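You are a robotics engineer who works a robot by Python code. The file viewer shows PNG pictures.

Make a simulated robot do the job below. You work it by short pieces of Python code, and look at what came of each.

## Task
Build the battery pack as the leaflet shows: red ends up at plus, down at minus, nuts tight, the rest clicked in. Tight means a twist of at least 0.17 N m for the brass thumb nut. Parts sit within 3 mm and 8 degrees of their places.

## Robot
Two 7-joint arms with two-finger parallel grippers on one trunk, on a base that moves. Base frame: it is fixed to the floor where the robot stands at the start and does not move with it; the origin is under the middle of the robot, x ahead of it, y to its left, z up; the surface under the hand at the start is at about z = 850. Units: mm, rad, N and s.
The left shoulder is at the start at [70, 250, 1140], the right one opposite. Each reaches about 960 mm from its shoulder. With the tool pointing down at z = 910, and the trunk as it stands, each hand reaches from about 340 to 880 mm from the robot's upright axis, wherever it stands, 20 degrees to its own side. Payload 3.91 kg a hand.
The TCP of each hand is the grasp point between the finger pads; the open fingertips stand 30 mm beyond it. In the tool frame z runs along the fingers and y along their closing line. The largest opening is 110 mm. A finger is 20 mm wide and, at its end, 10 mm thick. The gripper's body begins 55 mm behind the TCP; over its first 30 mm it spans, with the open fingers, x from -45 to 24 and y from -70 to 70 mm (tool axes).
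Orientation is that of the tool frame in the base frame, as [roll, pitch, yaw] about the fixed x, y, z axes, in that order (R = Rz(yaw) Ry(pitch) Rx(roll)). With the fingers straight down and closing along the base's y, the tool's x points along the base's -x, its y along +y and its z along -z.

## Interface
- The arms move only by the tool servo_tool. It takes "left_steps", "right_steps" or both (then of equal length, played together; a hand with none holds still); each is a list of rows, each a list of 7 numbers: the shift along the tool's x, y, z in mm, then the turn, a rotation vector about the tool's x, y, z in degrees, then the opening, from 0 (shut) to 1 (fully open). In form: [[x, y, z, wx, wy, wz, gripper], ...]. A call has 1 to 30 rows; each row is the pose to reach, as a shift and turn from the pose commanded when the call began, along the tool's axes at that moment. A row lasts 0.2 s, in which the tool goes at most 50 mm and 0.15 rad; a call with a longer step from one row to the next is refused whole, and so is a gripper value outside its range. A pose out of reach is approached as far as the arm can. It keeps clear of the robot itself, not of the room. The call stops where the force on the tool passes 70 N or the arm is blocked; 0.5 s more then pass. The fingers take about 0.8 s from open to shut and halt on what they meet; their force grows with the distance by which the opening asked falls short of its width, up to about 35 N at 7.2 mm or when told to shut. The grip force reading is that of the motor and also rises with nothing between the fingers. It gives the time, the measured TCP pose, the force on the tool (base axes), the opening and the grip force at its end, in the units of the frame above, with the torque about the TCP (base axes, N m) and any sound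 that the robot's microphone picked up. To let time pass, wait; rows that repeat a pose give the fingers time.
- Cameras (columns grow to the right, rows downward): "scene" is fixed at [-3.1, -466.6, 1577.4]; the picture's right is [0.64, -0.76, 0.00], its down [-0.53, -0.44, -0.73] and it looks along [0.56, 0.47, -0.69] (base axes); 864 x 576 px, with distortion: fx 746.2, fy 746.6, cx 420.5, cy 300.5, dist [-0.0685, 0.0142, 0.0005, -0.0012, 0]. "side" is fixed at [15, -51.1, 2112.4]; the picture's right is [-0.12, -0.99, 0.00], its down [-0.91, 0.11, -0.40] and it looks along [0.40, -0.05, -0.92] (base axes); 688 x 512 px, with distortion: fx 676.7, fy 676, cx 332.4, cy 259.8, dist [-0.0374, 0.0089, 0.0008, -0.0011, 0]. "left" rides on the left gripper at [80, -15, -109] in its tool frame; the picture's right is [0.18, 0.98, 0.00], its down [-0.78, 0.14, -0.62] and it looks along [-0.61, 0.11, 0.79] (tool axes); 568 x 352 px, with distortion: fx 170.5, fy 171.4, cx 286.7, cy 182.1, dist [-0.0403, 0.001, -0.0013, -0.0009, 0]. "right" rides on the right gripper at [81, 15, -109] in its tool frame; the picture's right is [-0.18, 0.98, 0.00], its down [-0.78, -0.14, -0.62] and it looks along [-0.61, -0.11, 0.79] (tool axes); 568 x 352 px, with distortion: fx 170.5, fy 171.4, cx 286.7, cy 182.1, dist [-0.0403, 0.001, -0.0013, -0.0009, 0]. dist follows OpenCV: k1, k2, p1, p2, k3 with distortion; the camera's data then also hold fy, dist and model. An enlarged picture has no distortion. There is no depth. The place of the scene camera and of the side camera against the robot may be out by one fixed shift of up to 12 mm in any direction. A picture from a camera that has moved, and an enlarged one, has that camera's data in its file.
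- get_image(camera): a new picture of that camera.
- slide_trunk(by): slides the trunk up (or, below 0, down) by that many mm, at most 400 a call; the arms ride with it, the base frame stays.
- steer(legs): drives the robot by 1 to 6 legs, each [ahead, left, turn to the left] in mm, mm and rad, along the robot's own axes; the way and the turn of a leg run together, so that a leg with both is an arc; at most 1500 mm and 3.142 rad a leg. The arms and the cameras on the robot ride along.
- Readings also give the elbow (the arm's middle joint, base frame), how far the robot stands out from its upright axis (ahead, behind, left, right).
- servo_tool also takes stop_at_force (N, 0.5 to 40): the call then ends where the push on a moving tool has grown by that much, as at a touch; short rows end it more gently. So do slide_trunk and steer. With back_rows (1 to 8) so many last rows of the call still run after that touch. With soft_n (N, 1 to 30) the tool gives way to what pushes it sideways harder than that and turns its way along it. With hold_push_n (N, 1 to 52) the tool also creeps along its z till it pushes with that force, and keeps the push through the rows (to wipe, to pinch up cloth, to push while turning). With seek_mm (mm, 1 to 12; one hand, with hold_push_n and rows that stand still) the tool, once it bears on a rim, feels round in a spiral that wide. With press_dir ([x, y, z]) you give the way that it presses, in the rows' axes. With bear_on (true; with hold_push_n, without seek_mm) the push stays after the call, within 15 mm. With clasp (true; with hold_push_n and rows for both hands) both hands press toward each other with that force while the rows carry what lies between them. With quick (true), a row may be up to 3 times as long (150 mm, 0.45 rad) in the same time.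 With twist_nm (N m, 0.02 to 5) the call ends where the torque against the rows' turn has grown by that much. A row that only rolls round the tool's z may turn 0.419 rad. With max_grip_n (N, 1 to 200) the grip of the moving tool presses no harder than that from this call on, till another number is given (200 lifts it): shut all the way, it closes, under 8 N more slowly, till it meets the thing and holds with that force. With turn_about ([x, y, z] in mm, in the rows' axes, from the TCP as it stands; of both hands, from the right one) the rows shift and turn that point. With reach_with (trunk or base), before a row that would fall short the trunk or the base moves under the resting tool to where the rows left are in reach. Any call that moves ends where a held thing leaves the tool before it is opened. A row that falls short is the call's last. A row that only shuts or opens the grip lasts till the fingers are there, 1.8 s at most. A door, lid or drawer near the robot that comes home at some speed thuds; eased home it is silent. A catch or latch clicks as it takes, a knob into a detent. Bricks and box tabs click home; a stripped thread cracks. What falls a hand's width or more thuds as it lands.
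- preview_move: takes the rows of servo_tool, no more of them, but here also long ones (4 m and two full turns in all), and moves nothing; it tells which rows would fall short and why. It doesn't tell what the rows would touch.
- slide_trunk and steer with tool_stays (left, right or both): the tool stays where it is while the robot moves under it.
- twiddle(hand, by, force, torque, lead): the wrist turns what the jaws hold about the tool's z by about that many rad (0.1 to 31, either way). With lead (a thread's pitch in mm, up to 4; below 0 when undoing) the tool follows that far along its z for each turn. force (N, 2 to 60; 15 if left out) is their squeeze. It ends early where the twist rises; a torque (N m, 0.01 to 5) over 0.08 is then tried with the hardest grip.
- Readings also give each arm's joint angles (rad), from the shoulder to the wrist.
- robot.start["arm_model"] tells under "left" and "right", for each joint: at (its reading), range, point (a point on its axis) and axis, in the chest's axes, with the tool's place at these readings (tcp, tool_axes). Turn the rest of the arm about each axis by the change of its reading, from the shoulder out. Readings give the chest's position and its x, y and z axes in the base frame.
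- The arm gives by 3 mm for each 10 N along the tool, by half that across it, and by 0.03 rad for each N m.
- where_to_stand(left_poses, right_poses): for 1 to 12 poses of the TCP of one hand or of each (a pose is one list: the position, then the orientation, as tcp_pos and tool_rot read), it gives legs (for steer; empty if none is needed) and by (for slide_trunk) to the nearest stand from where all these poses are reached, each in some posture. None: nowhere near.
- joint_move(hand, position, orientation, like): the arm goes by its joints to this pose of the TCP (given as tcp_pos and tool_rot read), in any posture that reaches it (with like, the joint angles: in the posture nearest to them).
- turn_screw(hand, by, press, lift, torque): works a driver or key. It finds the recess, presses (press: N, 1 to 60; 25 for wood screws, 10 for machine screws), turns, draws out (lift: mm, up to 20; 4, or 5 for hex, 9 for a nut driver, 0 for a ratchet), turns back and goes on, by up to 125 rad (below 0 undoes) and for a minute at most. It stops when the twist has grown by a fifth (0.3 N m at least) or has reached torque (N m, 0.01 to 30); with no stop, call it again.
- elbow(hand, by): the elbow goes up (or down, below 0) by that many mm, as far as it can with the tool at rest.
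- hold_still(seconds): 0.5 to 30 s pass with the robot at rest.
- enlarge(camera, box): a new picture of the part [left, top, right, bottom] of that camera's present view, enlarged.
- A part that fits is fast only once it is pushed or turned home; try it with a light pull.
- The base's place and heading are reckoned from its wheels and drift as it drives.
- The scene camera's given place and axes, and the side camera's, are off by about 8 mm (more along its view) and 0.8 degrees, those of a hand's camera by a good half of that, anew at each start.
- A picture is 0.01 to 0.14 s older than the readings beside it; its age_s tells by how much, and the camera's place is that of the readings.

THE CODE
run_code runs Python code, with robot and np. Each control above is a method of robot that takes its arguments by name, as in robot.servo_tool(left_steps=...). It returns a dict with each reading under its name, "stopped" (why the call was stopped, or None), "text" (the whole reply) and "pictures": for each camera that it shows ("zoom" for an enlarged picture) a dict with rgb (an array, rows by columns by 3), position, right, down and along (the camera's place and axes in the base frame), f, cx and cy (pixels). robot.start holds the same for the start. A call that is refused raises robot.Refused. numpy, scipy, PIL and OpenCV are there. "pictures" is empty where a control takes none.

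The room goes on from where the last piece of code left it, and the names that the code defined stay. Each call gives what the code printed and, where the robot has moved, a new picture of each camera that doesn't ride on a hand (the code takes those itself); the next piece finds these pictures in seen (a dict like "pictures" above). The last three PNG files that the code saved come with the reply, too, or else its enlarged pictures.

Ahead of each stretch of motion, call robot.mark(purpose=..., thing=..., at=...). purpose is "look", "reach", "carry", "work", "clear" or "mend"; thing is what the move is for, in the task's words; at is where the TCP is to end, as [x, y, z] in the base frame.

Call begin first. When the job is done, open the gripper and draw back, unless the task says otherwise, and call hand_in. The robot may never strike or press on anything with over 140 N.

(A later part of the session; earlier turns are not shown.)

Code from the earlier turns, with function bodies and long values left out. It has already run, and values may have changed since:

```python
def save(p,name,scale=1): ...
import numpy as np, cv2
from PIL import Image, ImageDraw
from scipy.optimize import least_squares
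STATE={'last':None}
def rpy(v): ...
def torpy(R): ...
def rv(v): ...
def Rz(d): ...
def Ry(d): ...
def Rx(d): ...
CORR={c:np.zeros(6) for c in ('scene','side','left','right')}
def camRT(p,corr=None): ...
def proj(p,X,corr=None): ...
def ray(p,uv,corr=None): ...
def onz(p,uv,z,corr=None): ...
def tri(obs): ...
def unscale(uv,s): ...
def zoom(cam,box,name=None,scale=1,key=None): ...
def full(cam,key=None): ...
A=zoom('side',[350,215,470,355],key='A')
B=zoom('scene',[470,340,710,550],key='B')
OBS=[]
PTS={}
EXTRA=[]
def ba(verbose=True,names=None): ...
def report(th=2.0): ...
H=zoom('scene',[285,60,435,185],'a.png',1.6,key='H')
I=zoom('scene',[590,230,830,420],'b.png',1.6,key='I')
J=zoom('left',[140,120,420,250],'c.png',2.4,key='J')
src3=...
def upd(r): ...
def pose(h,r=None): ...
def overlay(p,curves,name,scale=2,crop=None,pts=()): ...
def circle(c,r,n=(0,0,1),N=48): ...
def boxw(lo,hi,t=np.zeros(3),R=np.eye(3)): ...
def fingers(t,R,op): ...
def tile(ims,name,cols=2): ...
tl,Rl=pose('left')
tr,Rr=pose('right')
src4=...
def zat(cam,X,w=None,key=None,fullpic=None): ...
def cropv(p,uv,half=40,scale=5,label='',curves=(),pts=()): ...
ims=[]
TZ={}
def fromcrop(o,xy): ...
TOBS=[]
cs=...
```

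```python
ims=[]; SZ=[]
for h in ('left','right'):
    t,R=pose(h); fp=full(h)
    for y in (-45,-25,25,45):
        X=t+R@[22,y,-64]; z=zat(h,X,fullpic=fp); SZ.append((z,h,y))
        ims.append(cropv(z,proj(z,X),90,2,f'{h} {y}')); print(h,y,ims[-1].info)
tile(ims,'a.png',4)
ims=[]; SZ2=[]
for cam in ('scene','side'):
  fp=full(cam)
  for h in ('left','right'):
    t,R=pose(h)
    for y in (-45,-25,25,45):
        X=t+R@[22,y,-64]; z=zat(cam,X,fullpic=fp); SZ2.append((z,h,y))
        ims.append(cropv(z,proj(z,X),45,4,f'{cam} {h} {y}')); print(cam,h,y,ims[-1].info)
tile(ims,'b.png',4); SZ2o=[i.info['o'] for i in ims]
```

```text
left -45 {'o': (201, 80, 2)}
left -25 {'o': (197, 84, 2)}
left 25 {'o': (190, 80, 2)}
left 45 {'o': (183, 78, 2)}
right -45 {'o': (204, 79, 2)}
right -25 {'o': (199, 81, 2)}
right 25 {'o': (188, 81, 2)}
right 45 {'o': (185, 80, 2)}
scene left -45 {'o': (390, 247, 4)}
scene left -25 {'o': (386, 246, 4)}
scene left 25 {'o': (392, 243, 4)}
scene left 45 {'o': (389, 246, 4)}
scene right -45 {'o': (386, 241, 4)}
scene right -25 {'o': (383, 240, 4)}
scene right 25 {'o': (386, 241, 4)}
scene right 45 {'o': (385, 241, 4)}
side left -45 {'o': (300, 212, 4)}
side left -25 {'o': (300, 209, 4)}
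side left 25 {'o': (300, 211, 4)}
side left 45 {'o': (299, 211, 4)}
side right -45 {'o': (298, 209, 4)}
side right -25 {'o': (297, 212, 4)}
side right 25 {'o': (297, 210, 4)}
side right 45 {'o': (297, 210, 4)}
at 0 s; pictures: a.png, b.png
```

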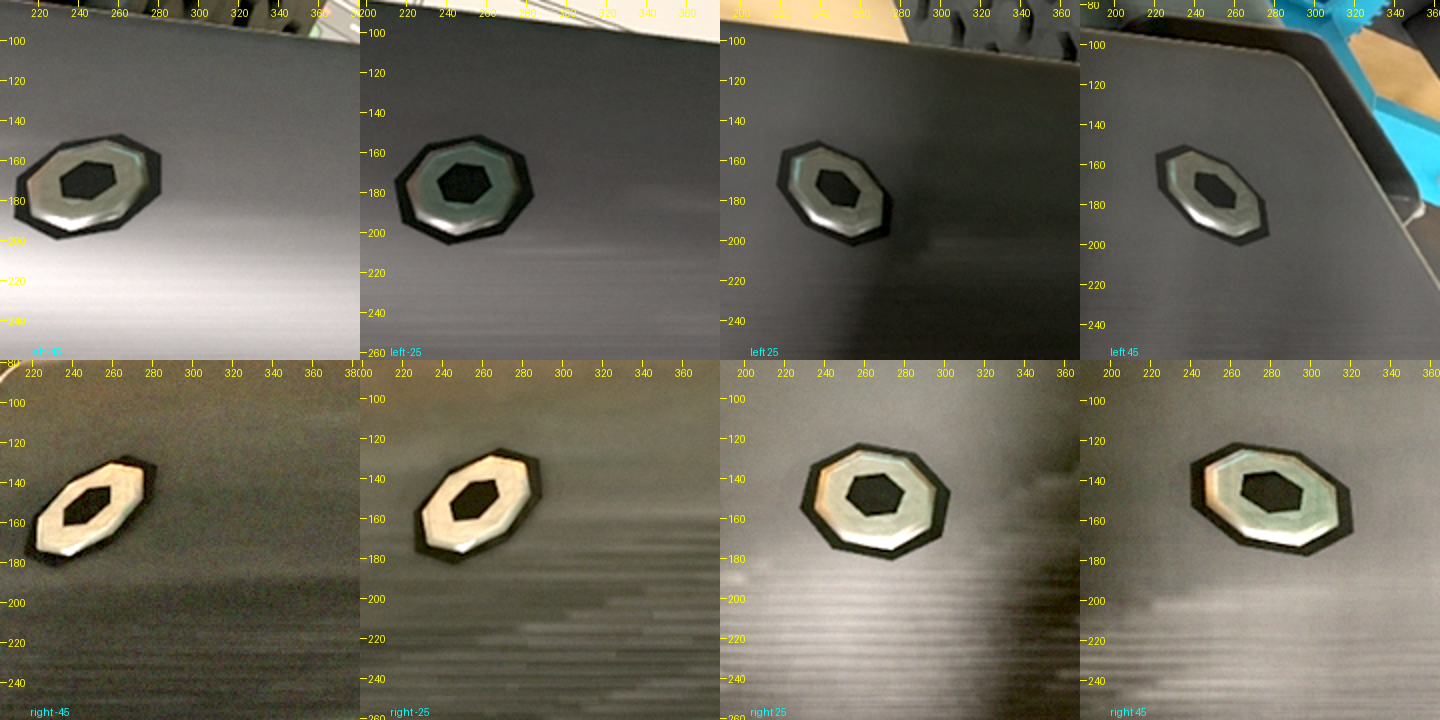

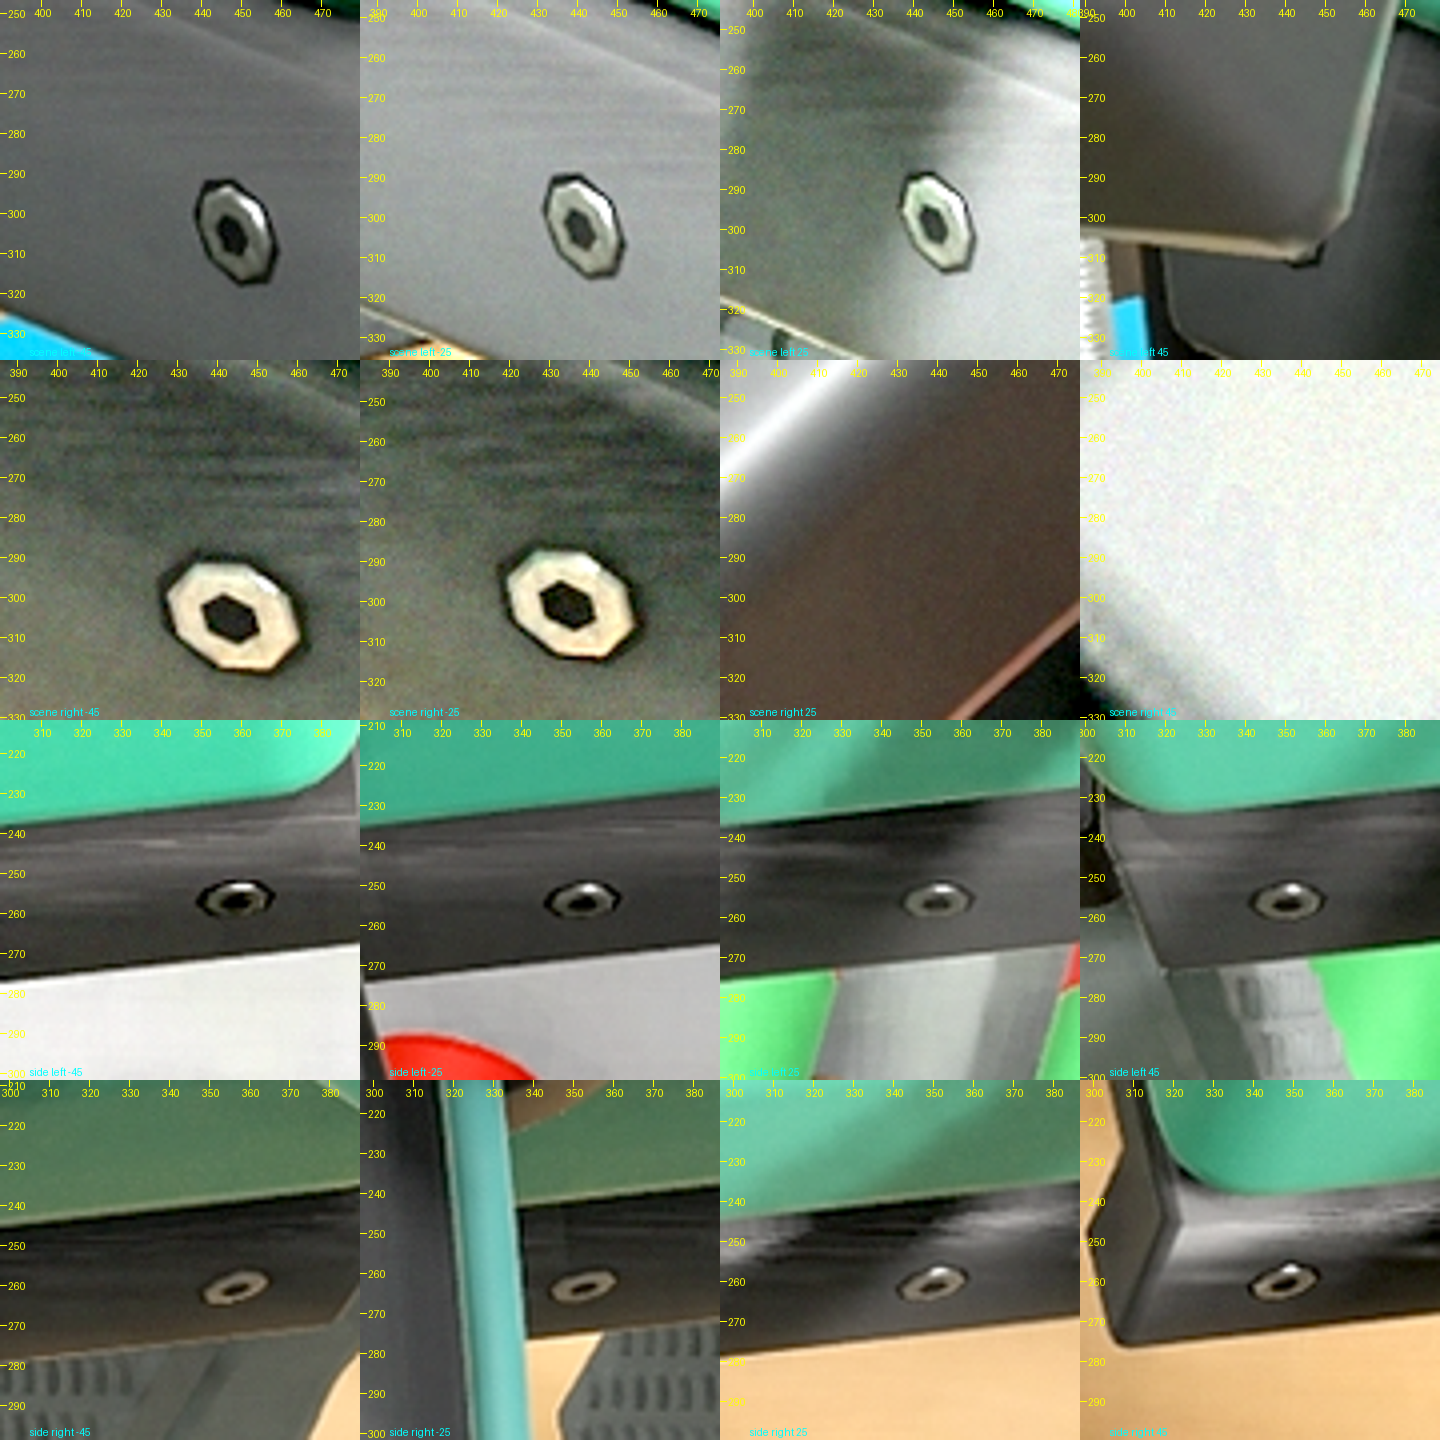

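```python
src5=r'''
def ba(verbose=True):
    names=sorted({o[1] for o in OBS}|{o[1] for o in TOBS})
    cams=['scene','side','left','right']
    x0=np.concatenate([CORR[c]*[1,1,1,1000,1000,1000] for c in cams]+[PTS[n] for n in names])
    idx={n:i for i,n in enumerate(names)}
    allo=[(p,n,np.ones(3),np.zeros(3),np.eye(3),uv,s) for p,n,uv,s in OBS]+list(TOBS)
    ci=np.array([cams.index(o[0]['cam']) for o in allo]); pi=np.array([idx[o[1]] for o in allo])
    sg=np.array([o[2] for o in allo],float); tt=np.array([o[3] for o in allo]); RR=np.array([o[4] for o in allo])
    uv=np.array([o[5] for o in allo],float); ss=np.array([o[6] for o in allo],float)
    z0={c:np.zeros(6) for c in cams}
    R0=np.array([camRT(o[0],z0)[0] for o in allo]); t0=np.array([o[0]['position'] for o in allo])
    ff=np.array([o[0]['f'] for o in allo]); cc=np.array([[o[0]['cx'],o[0]['cy']] for o in allo])
    pri={'scene':[7,7,9,9,9,9],'side':[7,7,9,9,9,9],'left':[2.5,2.5,3.5,5,5,5],'right':[2.5,2.5,3.5,5,5,5]}
    def unpack(x): return {c:x[6*i:6*i+6]/[1,1,1,1000,1000,1000] for i,c in enumerate(cams)}, x[24:].reshape(-1,3)
    def rr(x):
        co,P=unpack(x); c=np.array([co[k] for k in cams]); dR=rv(c[:,3:])
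        X=tt+np.einsum('nij,nj->ni',RR,sg*P[pi]); q=np.einsum('nji,nj->ni',R0,X-t0)-c[ci,:3]; q=np.einsum('nji,nj->ni',dR[ci],q)
        return ff[:,None]*q[:,:2]/q[:,2:]+cc-uv, q[:,2]
    def res(x):
        co,P=unpack(x); out=[x[6*i:6*i+6]/pri[c] for i,c in enumerate(cams)]
        out.append((rr(x)[0]/ss[:,None]).ravel())
        pd={n:P[i] for n,i in idx.items()}
        for f in EXTRA: out.append(np.ravel(f(co,pd)))
        out.append(((P-x0[24:].reshape(-1,3))/300).ravel())
        return np.concatenate(out)
    s=least_squares(res,x0,loss='soft_l1',f_scale=2.0)
    co,P=unpack(s.x)
    for c in cams: CORR[c]=co[c]
    for n,i in idx.items(): PTS[n]=P[i].copy()
    cov=np.linalg.inv(s.jac.T@s.jac); sd=np.sqrt(np.diag(cov))
    if verbose:
        for i,c in enumerate(cams): print(c,s.x[6*i:6*i+6],'+-',sd[6*i:6*i+6])
        print('cost',round(s.cost,1),'n',len(allo))
        e,dep=rr(s.x)
        for k,o in enumerate(allo):
            if np.linalg.norm(e[k])/ss[k]>2.5: print('  res',k,o[0]['cam'],o[1],e[k],'px',round(np.linalg.norm(e[k])/ff[k]*dep[k],2),'mm')
    return {n:sd[24+3*i:27+3*i] for n,i in idx.items()}
'''
open('geo.py','a').write(src5); exec(src5)
oo=[(201,80,2),(197,84,2),(190,80,2),(183,78,2),(204,79,2),(199,81,2),(188,81,2),(185,80,2)]
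cc=[(87,180),(465,184),(837.5,188.5),(1215,190),(87,506),(475,500),(875,495),(1272,492)]
for k,((z,h,y),o,c) in enumerate(zip(SZ,oo,cc)):
    t,R=pose(h); TOBS.append((z,'scr%d'%abs(y),np.array([1,np.sign(y),1]),t,R,fromcrop(o,(c[0]-360*(k%4),c[1]-360*(k//4))),1.0))
cc={0:(233,234),1:(580,228),2:(933,224),4:(231,619),5:(567,605),8:(236,902),9:(582,903),10:(938,902),11:(1287,903),12:(236,1288),13:(584,1287),14:(934,1285),15:(1286,1283)}
for k,c in cc.items():
    z,h,y=SZ2[k]; t,R=pose(h); TOBS.append((z,'scr%d'%abs(y),np.array([1,np.sign(y),1]),t,R,fromcrop(SZ2o[k],(c[0]-360*(k%4),c[1]-360*(k//4))),1.5))
# fingertip corners in the scene camera
TOBS.append((H,'fin',np.array([1,1,1]),tl,Rl,unscale((440,594),1.6),1.5)); TOBS.append((H,'fin',np.array([-1,1,1]),tl,Rl,unscale((526,544),1.6),1.5)); TOBS.append((H,'fin',np.array([1,-1,1]),tl,Rl,unscale((969,851),1.6),1.5))
TOBS.append((I,'fin',np.array([1,1,1]),tr,Rr,unscale((211,528),1.6),1.5)); TOBS.append((I,'fin',np.array([1,-1,1]),tr,Rr,unscale((791,833),1.6),1.5))
PTS['fin']=np.array([10,55,30.]); PTS['scr25']=np.array([22,25,-64.]); PTS['scr45']=np.array([22,45,-64.])
EXTRA[:]=[lambda co,P:[(P['fin'][2]-30)/0.7,(P['scr25'][0]-P['scr45'][0])/0.05,(P['scr25'][2]-P['scr45'][2])/0.05]]
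sd=ba()
for k in PTS: print(k,PTS[k],sd[k])
```

```text
scene [-3.19 -0.8  -4.04  0.61 -8.03  2.  ] +- [1.07 1.63 0.65 2.03 1.47 1.32]
side [-10.32  -3.69  -2.4   -3.82   4.73   1.95] +- [1.04 2.98 0.89 2.7  0.92 0.53]
left [ 1.85 -2.93 -5.25 -4.16  0.63 -3.55] +- [0.13 0.58 0.63 2.62 0.91 0.6 ]
right [ 0.93  1.03  3.4  -4.19  9.08 -4.58] +- [0.11 0.57 0.62 2.72 0.79 0.67]
cost 29.6 n 114
  res 87 right fin [-0.68 -2.97] px 0.48 mm
stud1 [ 488.76 -234.61  957.47] [0.52 0.2  0.83]
stud2 [ 538.65 -251.04  957.03] [0.56 0.24 0.88]
nutR [ 514.49 -319.84  873.61] [0.74 0.26 0.94]
spR [ 450.65 -295.67  867.4 ] [0.73 0.23 0.91]
silver [ 511.6  -412.24  863.46] [0.78 0.3  0.97]
plus1 [ 476.56 -230.62  885.73] [0.69 0.23 0.89]
plus2 [ 526.14 -246.92  885.8 ] [0.72 0.24 0.93]
busR [ 588.22 -346.38  861.35] [0.82 0.31 1.04]
chip [ 379.22 -269.72  868.63] [0.72 0.23 1.01]
usb [ 364.43 -284.44  871.44] [0.7  0.22 1.  ]
bNL [ 438.18 -180.01  865.7 ] [0.82 0.44 1.2 ]
bNR [ 415.78 -247.81  866.42] [0.8  0.43 1.16]
bFL [ 612.09 -238.12  865.71] [1.61 0.62 2.22]
bFR [ 589.67 -305.8   866.18] [1.58 0.57 2.22]
kNL [ 472.12 -197.56  884.16] [1.25 0.59 1.99]
kNR [ 455.03 -253.82  882.59] [1.29 0.56 2.06]
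kFL [ 575.16 -231.61  883.69] [1.46 0.59 2.09]
kFR [ 554.9  -287.83  886.1 ] [1.43 0.55 2.08]
sl1 [469.66  30.16 893.98] [0.71 0.32 1.  ]
sl2 [452.35 -42.67 893.33] [0.67 0.24 0.91]
nutL [ 424.53 -106.49  873.54] [0.7  0.22 0.86]
spL [591.62  -2.52 867.25] [0.83 0.37 1.11]
busL [640.81 -43.84 862.07] [0.88 0.36 1.14]
matNL [505.37 213.35 859.04] [1.24 1.06 2.05]
fin [ 9.81 56.   30.01] [0.06 0.12 0.67]
scr25 [ 23.9   25.28 -64.46] [0.31 0.08 0.71]
scr45 [ 23.91  46.09 -64.45] [0.31 0.12 0.71]
at 0 s; pictures: none, as the robot has not moved
```

```python
src6=r'''
def seg(a,b,n=None,trim=0.08):
    a=np.asarray(a,float); b=np.asarray(b,float); n=n or max(6,int(np.linalg.norm(b-a)/1.5))
    return a+np.outer(np.linspace(trim,1-trim,n),b-a)
def rect(c,R,lx,ly,n=None):
    P=[np.asarray(c,float)+R@[sx*lx/2,sy*ly/2,0] for sx,sy in ((-1,-1),(1,-1),(1,1),(-1,1))]
    return [seg(P[i],P[(i+1)%4],n) for i in range(4)]
def simg(p):
    if '_s' not in p: p['_s']=cv2.GaussianBlur(np.sqrt(p['rgb'].astype(np.float32))*16,(0,0),0.8)
    return p['_s']
def findedges(p,curves,rng,minq=3.0):
    im=simg(p); H_,W_=im.shape[:2]; out=[]
    s=np.arange(-rng-1,rng+1.01,0.25)
    for c in curves:
        uv=proj(p,c); tg=np.gradient(uv,axis=0); tg/=np.linalg.norm(tg,axis=1,keepdims=True)+1e-9; n=tg[:,::-1]*[-1,1]
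        acc=0
        for k in (-1,0,1):
            S=uv[:,None]+n[:,None]*s[None,:,None]+k*tg[:,None]
            acc=acc+cv2.remap(im,S[...,0].astype(np.float32),S[...,1].astype(np.float32),cv2.INTER_CUBIC,borderMode=cv2.BORDER_REPLICATE)/3
        g=np.linalg.norm(acc[:,8:]-acc[:,:-8],axis=-1)/2; sm=s[4:-4]
        w=g*np.exp(-0.5*(sm/(rng*1.0))**2); k=w.argmax(1)
        off=np.zeros(len(c)); q=np.zeros(len(c))
        for i in range(len(c)):
            j=k[i]
            while 0<j<len(sm)-1 and g[i,j+1]>g[i,j]: j+=1
            while 0<j<len(sm)-1 and g[i,j-1]>g[i,j]: j-=1
            if 0<j<len(sm)-1:
                a,b,cq=g[i,j-1:j+2]; off[i]=sm[j]+0.25*0.5*(a-cq)/(a-2*b+cq-1e-9); q[i]=b
        ok=(q>minq)&(uv[:,0]>rng+2)&(uv[:,0]<W_-rng-3)&(uv[:,1]>rng+2)&(uv[:,1]<H_-rng-3)
        out.append((uv+n*off[:,None],n,ok))
    return out
def edgefit(model,x0,pics,rngs=(1.5,1.0,0.6,0.5),prior=None,minq=3.0,verbose=True):
    """model(x,p)->list of curves; ranges in mm"""
    x=np.array(x0,float); x00=x.copy(); pr=np.array(prior if prior is not None else [50]*len(x),float)
    for rg in rngs:
        E=[]
        for p in pics:
            cv=model(x,p); R,t=camRT(p); dep=((cv[0][0]-t)@R)[2]
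            E.append(findedges(p,cv,max(2.0,rg*p['f']/dep),minq))
        def res(y):
            o=[(y-x00)/pr]
            for p,e in zip(pics,E):
                for c,(uv,n,ok) in zip(model(y,p),e): o.append((((proj(p,c)-uv)*n).sum(1))[ok]/0.7)
            return np.concatenate(o)
        s=least_squares(res,x,loss='cauchy',f_scale=1.0); x=s.x
    r=s.fun[len(x):]
    if verbose: print('fit',x,'n',len(r),'med px',round(float(np.median(np.abs(r)))*0.7,2),'inl',round(float(np.mean(np.abs(r)<2)),2))
    return x
def viewfit(pics,model,x,name,size=480,cols=3,margin=12):
    ims=[]
    for p in pics:
        cv=[proj(p,c) for c in model(x,p)]; a=np.concatenate(cv); c=(a.min(0)+a.max(0))/2; half=int(max(a.max(0)-a.min(0))/2+margin)
        sc=max(1,int(round(size/(2*half)+0.3))); im=cropv(p,c,half,sc,p['cam'],curves=cv); ims.append(im.resize((size,size),Image.LANCZOS))
    if name: tile(ims,name,cols)
    return ims
'''
open('geo.py','a').write(src6); exec(src6)
Cb=(PTS['stud1']+PTS['stud2'])/2; Cb[2]=885.7
BP=[zat(c,Cb,w) for c,w in (('scene',150),('side',115),('left',110),('right',110))]
def mbase(x,p):
    cx,cy,z,yaw,pa,pb,r,lx,ly=x; R=Rz(yaw); c=np.array([cx,cy,z])
    return [circle(c+R@[(i-1.5)*pa,j*pb/2,0],r,N=40) for i in range(4) for j in (-1,1)]+rect(c,R,lx,ly,40)
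xb=edgefit(mbase,[Cb[0],Cb[1],885.7,-18.3,26,34,9.7,107,60],BP,rngs=(2,1.5,1,0.6,0.5))
viewfit(BP,mbase,xb,'a.png',720,2);
```

```text
fit [ 513.94 -242.96  884.95  -18.38   26.09   34.11    9.67  108.29   59.9 ] n 1791 med px 0.41 inl 0.9
at 0 s; pictures: a.png
```

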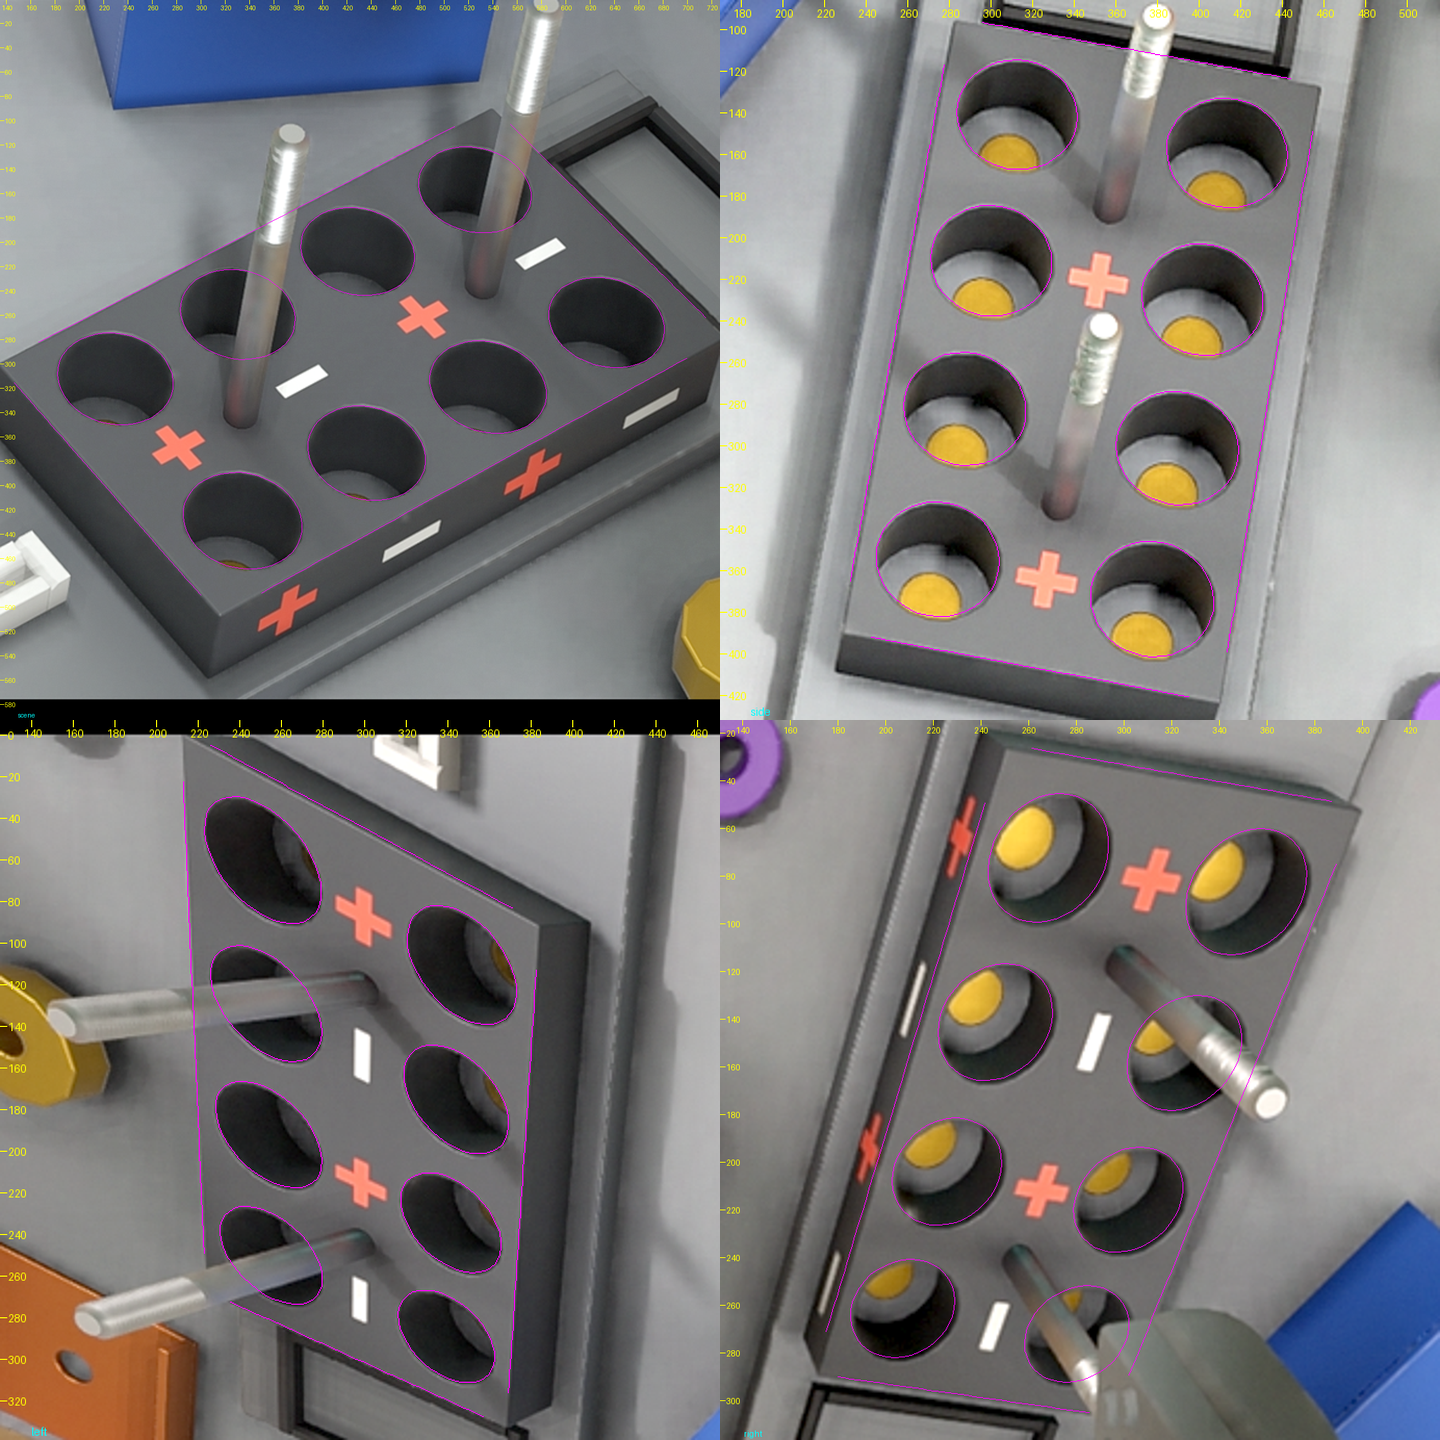

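```python
import time
YAW=xb[3]; RB=Rz(YAW); CB=np.array([xb[0],xb[1],0.])
def uv2w(u,v,z): return CB+RB@[u,v,z]
def w2uv(X): return (np.asarray(X)-CB)@RB
FP={c:full(c) for c in ('scene','side','left','right')}
def views(X,cams=('scene','side','left','right'),w=None): return [zat(c,X,w if not isinstance(w,dict) else w.get(c),fullpic=FP[c]) for c in cams]
def mring(x,p): return [circle(x[:3],x[3],N=32),circle(x[:3],x[4],N=32)]
RING={}; ims=[]
for k,ri,ro in (('sl1',3.4,6.3),('sl2',3.4,6.3),('spL',3.4,9),('spR',3.4,9),('nutL',3,12.3),('nutR',3,12.3)):
    V=views(PTS[k]); print(k,end=' ')
    x=edgefit(mring,list(PTS[k])+[ri,ro],V,rngs=(1,0.7,0.5,0.5)); RING[k]=(x,V)
    ims+=viewfit(V,mring,x,None,240,margin=25)
tile(ims,'a.png',6)
```

```text
sl1 fit [469.72  30.37 893.3    3.3    6.56] n 260 med px 0.51 inl 0.89
sl2 fit [452.28 -42.6  893.18   3.3    6.52] n 264 med px 0.51 inl 0.91
spL fit [591.68  -2.31 867.37   3.4    8.96] n 258 med px 0.43 inl 0.84
spR fit [ 450.72 -295.81  866.94    3.43    8.99] n 245 med px 0.4 inl 0.93
nutL fit [ 424.62 -106.49  873.37    3.41   11.98] n 242 med px 0.54 inl 0.88
nutR fit [ 514.67 -320.02  872.83    3.34   12.16] n 247 med px 0.56 inl 0.88
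at 0 s; pictures: a.png
```

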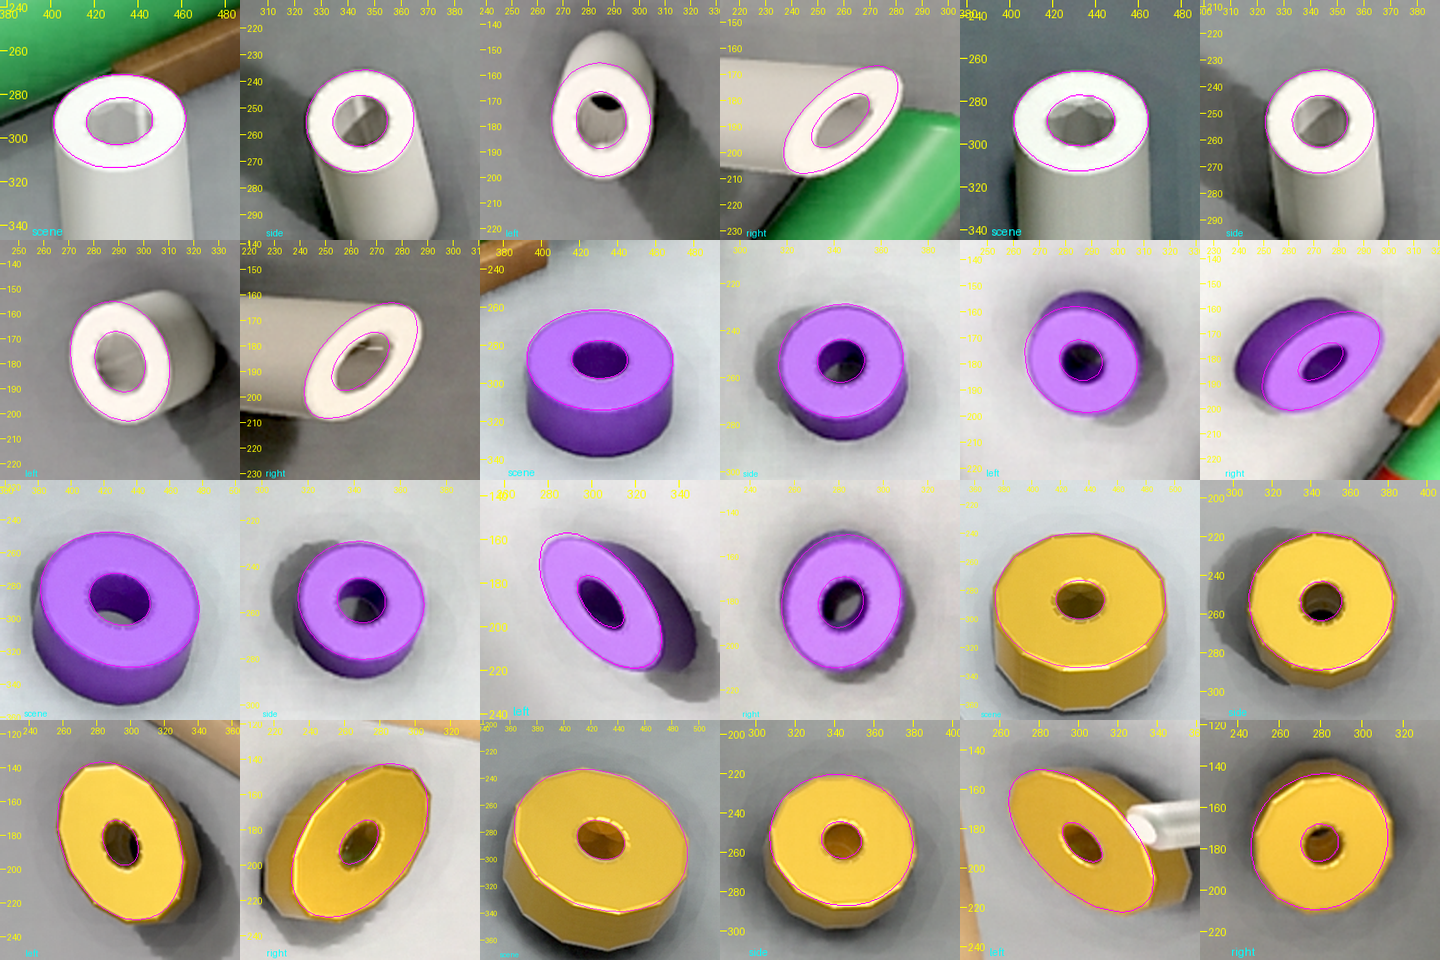

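```python
def show(X,name,half_mm=25,cams=('scene','side','left','right'),size=700,curves=(),cols=2,fresh=False):
    V=[zat(c,X) for c in cams] if fresh else views(X,cams); ims=[]
    for p in V:
        R,t=camRT(p); dep=((X-t)@R)[2]; half=int(half_mm*p['f']/dep); sc=max(1,int(size/(2*half)))
        im=cropv(p,proj(p,X),half,sc,p['cam'],curves=[proj(p,c) for c in curves]); ims.append(im)
    tile(ims,name,cols); w=max(i.width for i in ims); h=max(i.height for i in ims)
    info=[(p,i.info['o'],(k%cols)*w,(k//cols)*h) for k,(p,i) in enumerate(zip(V,ims))]
    return info
def pick(info,k,xy): 
    p,o,x0,y0=info[k]; return (p,fromcrop(o,(xy[0]-x0,xy[1]-y0)))
Xf,e=tri([(A,unscale((371,688),1.8)),(B,unscale((159,417),1.6))]); print(Xf,e)
iF=show(Xf-[0,0,5],'a.png',20)
Xh,e=tri([(A,unscale((514,596),1.8)),(B,unscale((355,463),1.6))]); print(Xh,e,w2uv(Xh))
iH=show(Xh,'b.png',20)
iS=show(uv2w(75,0,870),'c.png',36)
```

```text
[ 417.07 -171.93  879.03] [0.07669557882221334, 0.07669557882230645]
[ 441.69 -218.8   874.33] [0.23152743566432107, 0.2315274356643185] [-76.18   0.15 874.33]
at 0 s; pictures: a.png, b.png, c.png
```

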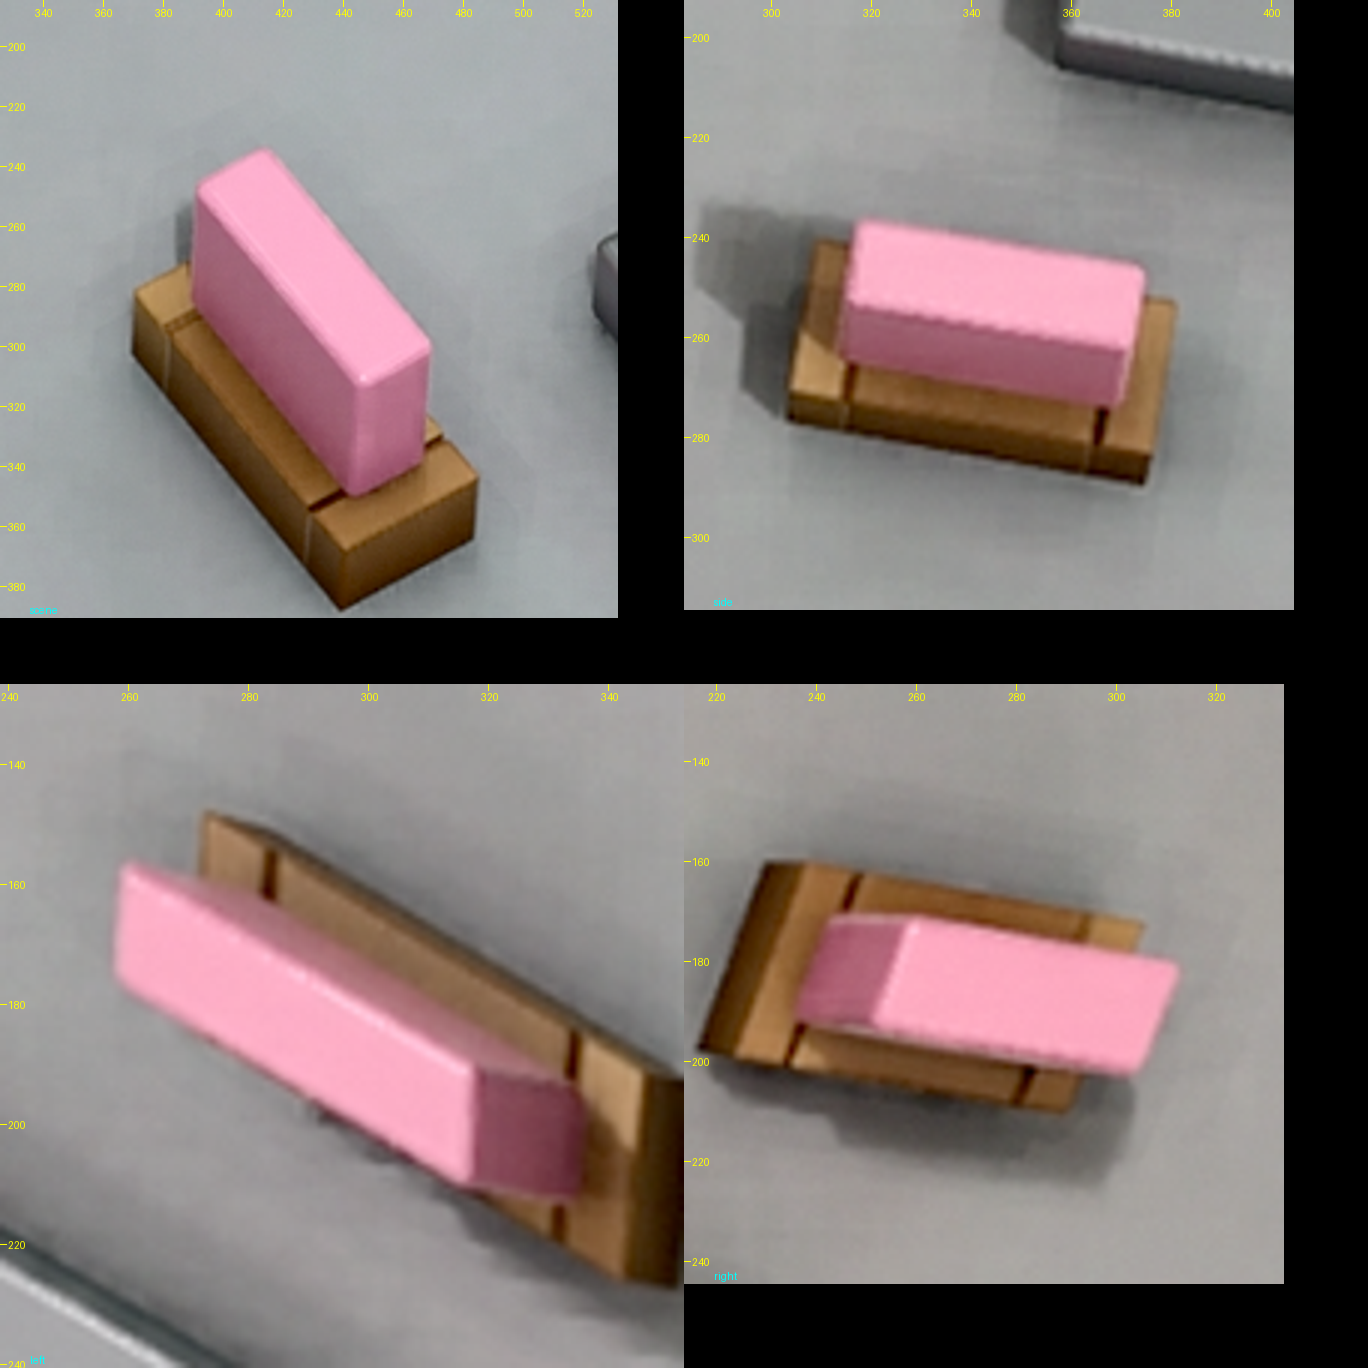

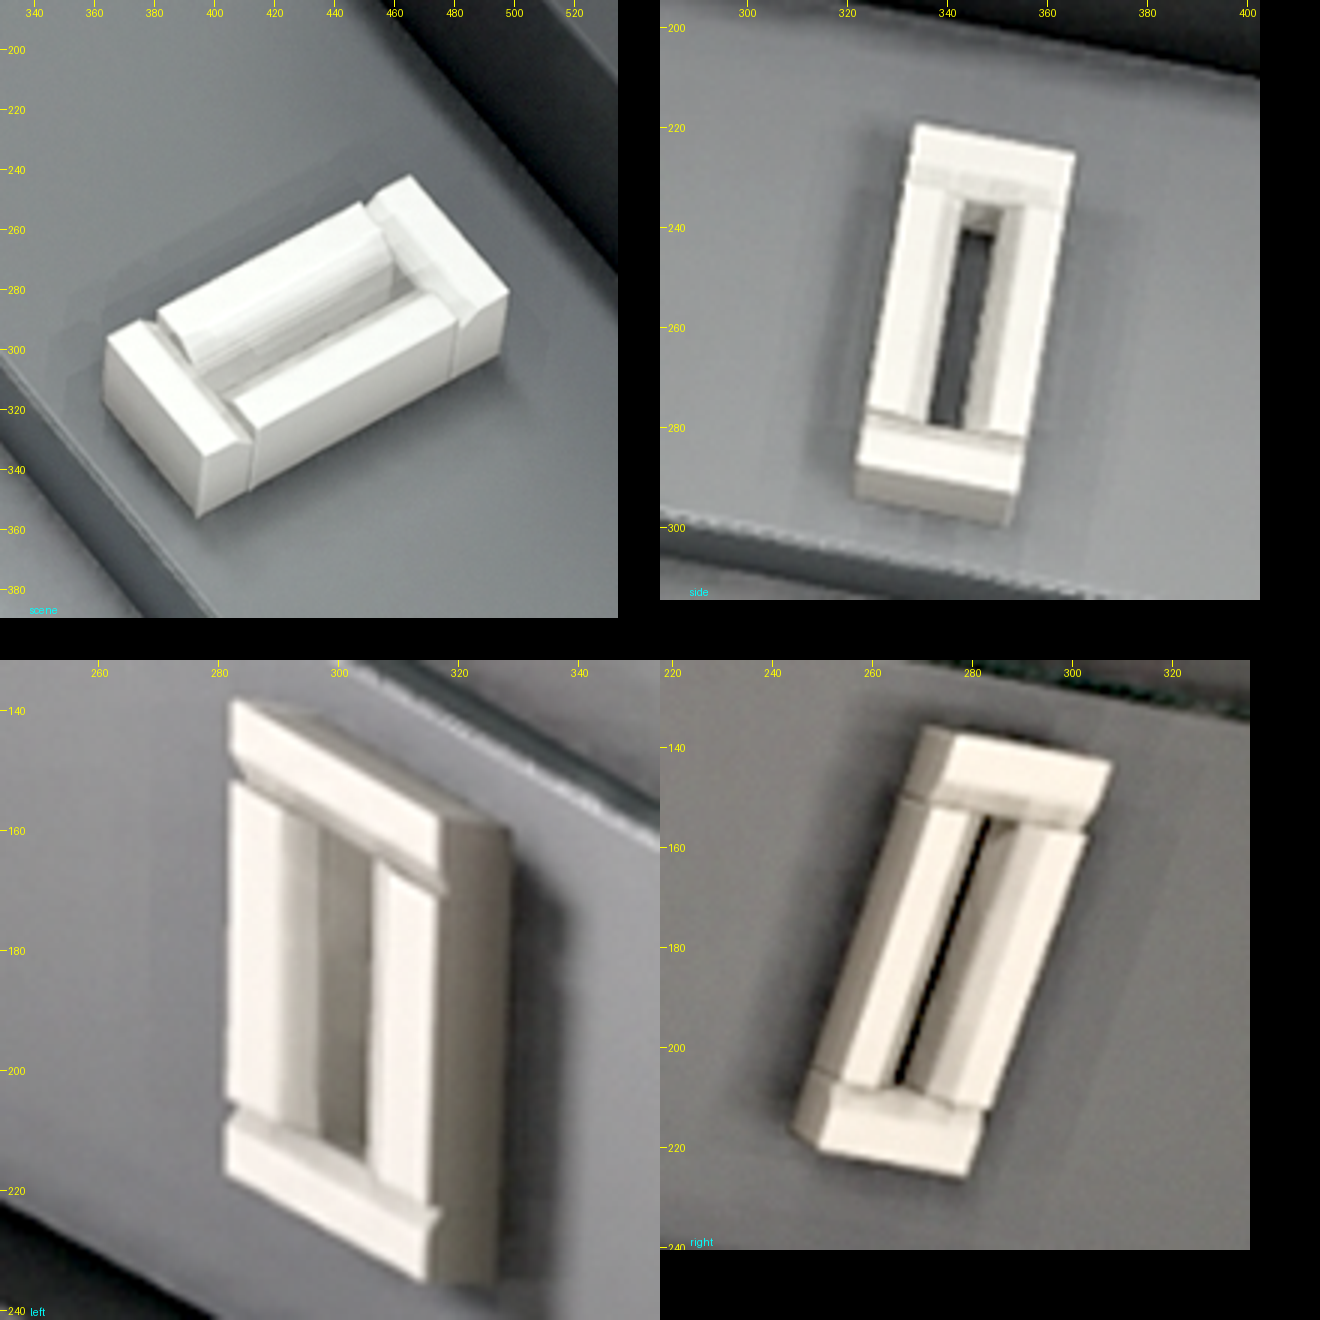

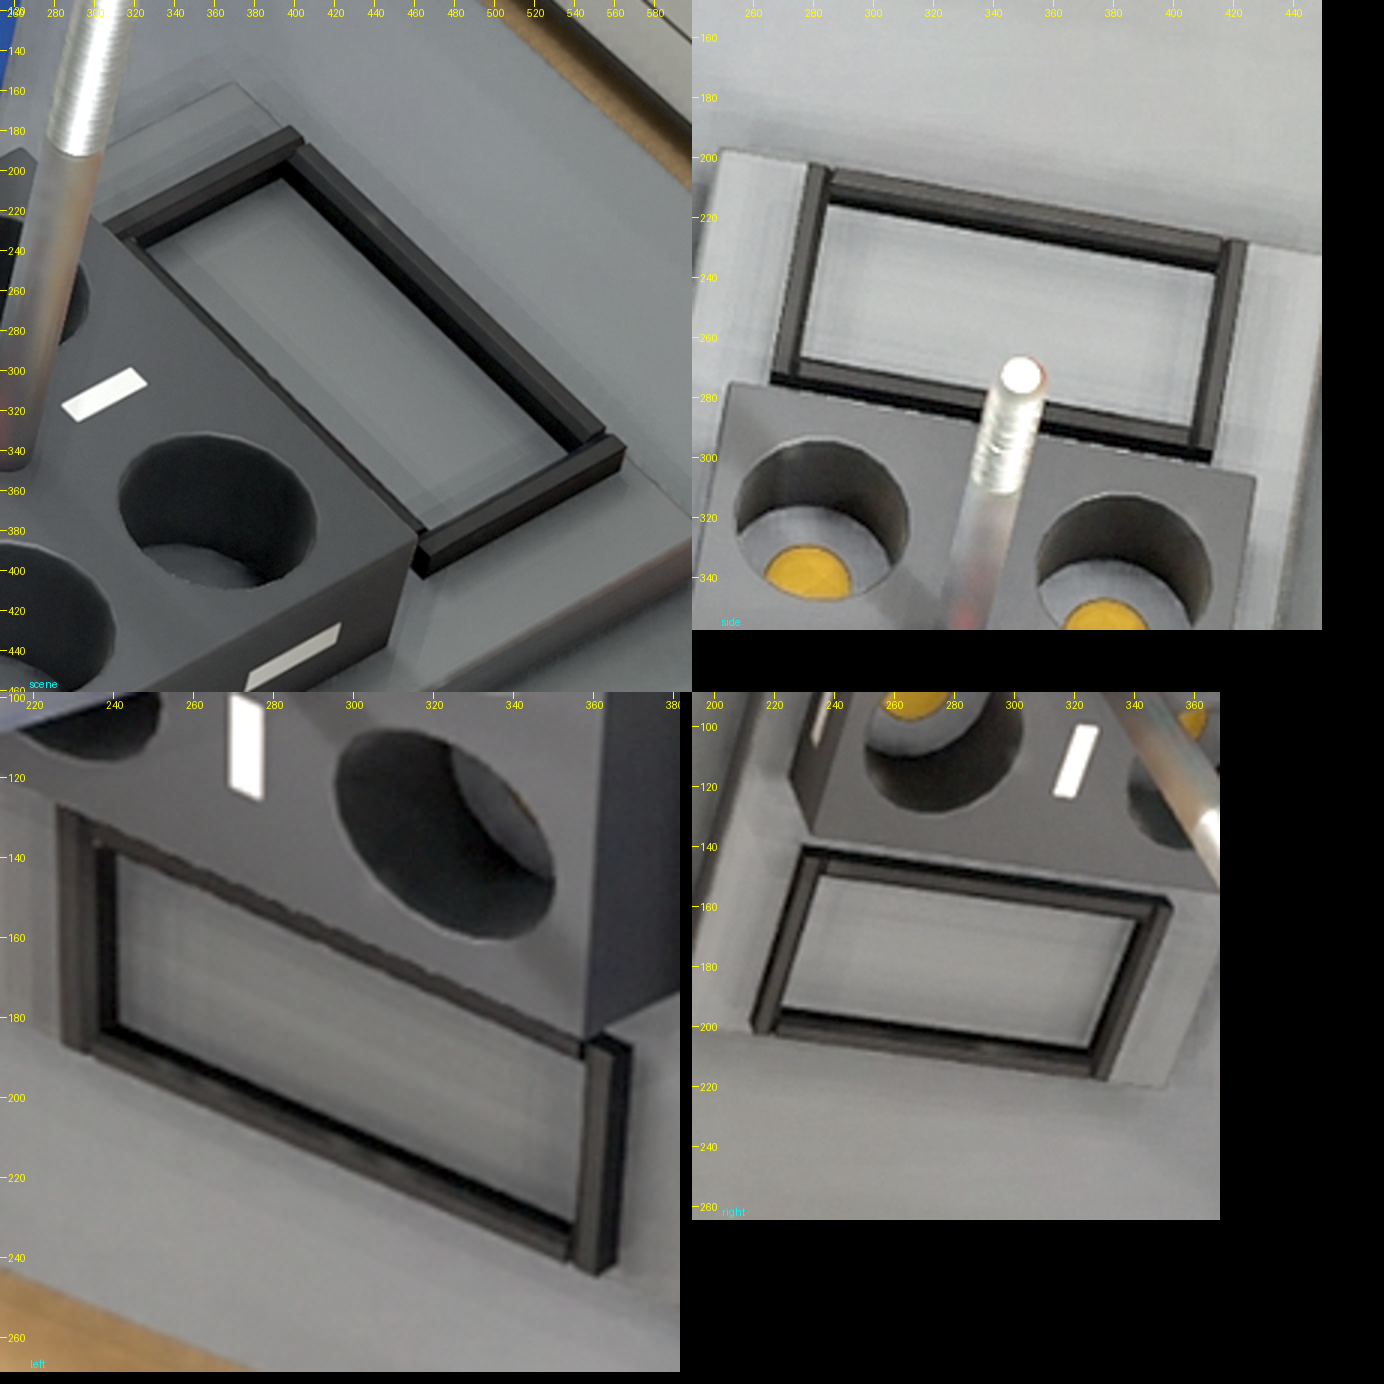

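```python
def T(info,*pp,lab=''):
    X,e=tri([pick(info,k,xy) for k,xy in pp]); print(lab,X,'uv',w2uv(X),np.round(e,2)); return X
# fuse top corners
f1=T(iF,(0,(196,186)),(1,(848,300)),(2,(478,1066)),(3,(1180,963)),lab='fuse NL')
f2=T(iF,(0,(268,146)),(1,(856,217)),(2,(472,1190)),(3,(1139,1074)),lab='fuse FL')
f3=T(iF,(0,(432,345)),(1,(1146,266)),(2,(114,982)),(3,(873,1030)),lab='fuse FR')
f4=T(iF,(0,(362,385)),(1,(1132,348)),(2,(122,860)),(3,(913,918)),lab='fuse NR')
T(iF,(0,(343,610)),(1,(1146,486)),(3,(766,862)),lab='stand bottom NR'); T(iF,(0,(346,547)),(1,(1151,455)),(2,(205,812)),(3,(808,865)),lab='stand top NR')
T(iF,(0,(354,497)),(1,(1123,406)),(3,(832,915)),lab='pink bottom NR')
h1=T(iH,(0,(107,338)),(1,(858,461)),(2,(441,818)),(3,(1113,763)),lab='holder NL')
h2=T(iH,(0,(410,174)),(1,(915,123)),(2,(428,1282)),(3,(967,1177)),lab='holder FL')
h3=T(iH,(0,(510,291)),(1,(1076,152)),(2,(225,1172)),(3,(819,1150)),lab='holder FR')
h4=T(iH,(0,(204,456)),(1,(1020,493)),(2,(232,698)),(3,(955,735)),lab='holder NR')
T(iH,(0,(199,518)),(1,(1011,526)),(3,(926,724)),lab='holder bottom NR')
s1=T(iS,(0,(291,125)),(1,(809,162)),(2,(598,1277)),(3,(1108,1081)),lab='frame FL')
s2=T(iS,(0,(627,449)),(1,(1248,241)),(2,(61,1042)),(3,(754,1034)),lab='frame FR')
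s3=T(iS,(0,(429,560)),(1,(1214,452)),(3,(804,856)),lab='frame NR')
s4=T(iS,(1,(773,371)),(2,(614,1050)),(3,(1173,908)),lab='frame NL')
T(iS,(0,(283,178)),(1,(826,205)),(3,(1089,1047)),lab='frame inner floor FL'); T(iS,(1,(1216,272)),(2,(118,1022)),(3,(782,1009)),lab='frame inner floor FR')
iBd=show(PTS['chip'],'a.png',32,cams=('scene','side','right','left'))
iN=show(PTS['nutL']-[0,0,6],'b.png',24)
```

```text
fuse NL [ 417.33 -162.21  878.85] uv [-117.14   46.17  878.85] [0.14 0.29 0.09 0.35]
fuse FL [ 422.99 -163.68  878.74] uv [-111.31   46.57  878.74] [0.25 0.29 0.15 0.45]
fuse FR [ 417.32 -181.65  879.11] uv [-111.02   27.73  879.11] [0.35 0.47 0.18 0.62]
fuse NR [ 411.87 -179.98  879.  ] uv [-116.72   27.59  879.  ] [0.19 0.37 0.15 0.44]
stand bottom NR [ 408.67 -181.73  859.44] uv [-119.2    24.92  859.44] [0.17 0.43 0.57]
stand top NR [ 408.79 -181.65  866.1 ] uv [-119.12   25.03  866.1 ] [0.1  0.53 0.15 0.53]
pink bottom NR [ 411.72 -180.11  867.17] uv [-116.82   27.42  867.17] [0.24 0.36 0.55]
holder NL [ 432.   -209.95  874.1 ] uv [-88.17   5.5  874.1 ] [0.29 0.35 0.14 0.52]
holder FL [ 454.91 -217.45  874.1 ] uv [-64.06   5.61 874.1 ] [0.23 0.38 0.12 0.52]
holder FR [ 451.51 -227.67  874.28] uv [-64.07  -5.17 874.28] [0.3  0.33 0.2  0.51]
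holder NR [ 428.61 -220.15  874.1 ] uv [-88.17  -5.25 874.1 ] [0.3  0.4  0.19 0.45]
holder bottom NR [ 428.52 -220.13  867.51] uv [-88.26  -5.26 867.51] [0.24 0.36 0.59]
frame FL [ 607.13 -246.85  871.12] uv [ 89.67  25.7  871.12] [0.44 0.47 0.22 0.68]
frame FR [ 591.08 -295.13  871.06] uv [ 89.66 -25.18 871.06] [0.48 0.33 0.01 0.77]
frame NR [ 565.69 -286.86  870.68] uv [ 62.95 -25.34 870.68] [0.29 0.38 0.64]
frame NL [ 581.46 -238.41  871.27] uv [ 62.64  25.62 871.27] [0.57 0.36 0.56]
frame inner floor FL [ 603.   -248.75  867.86] uv [ 86.34  22.59 867.86] [0.61 0.33 0.77]
frame inner floor FR [ 588.86 -290.7   869.  ] uv [ 86.15 -21.68 869.  ] [0.9  0.43 0.77]
at 0 s; pictures: a.png, b.png
```

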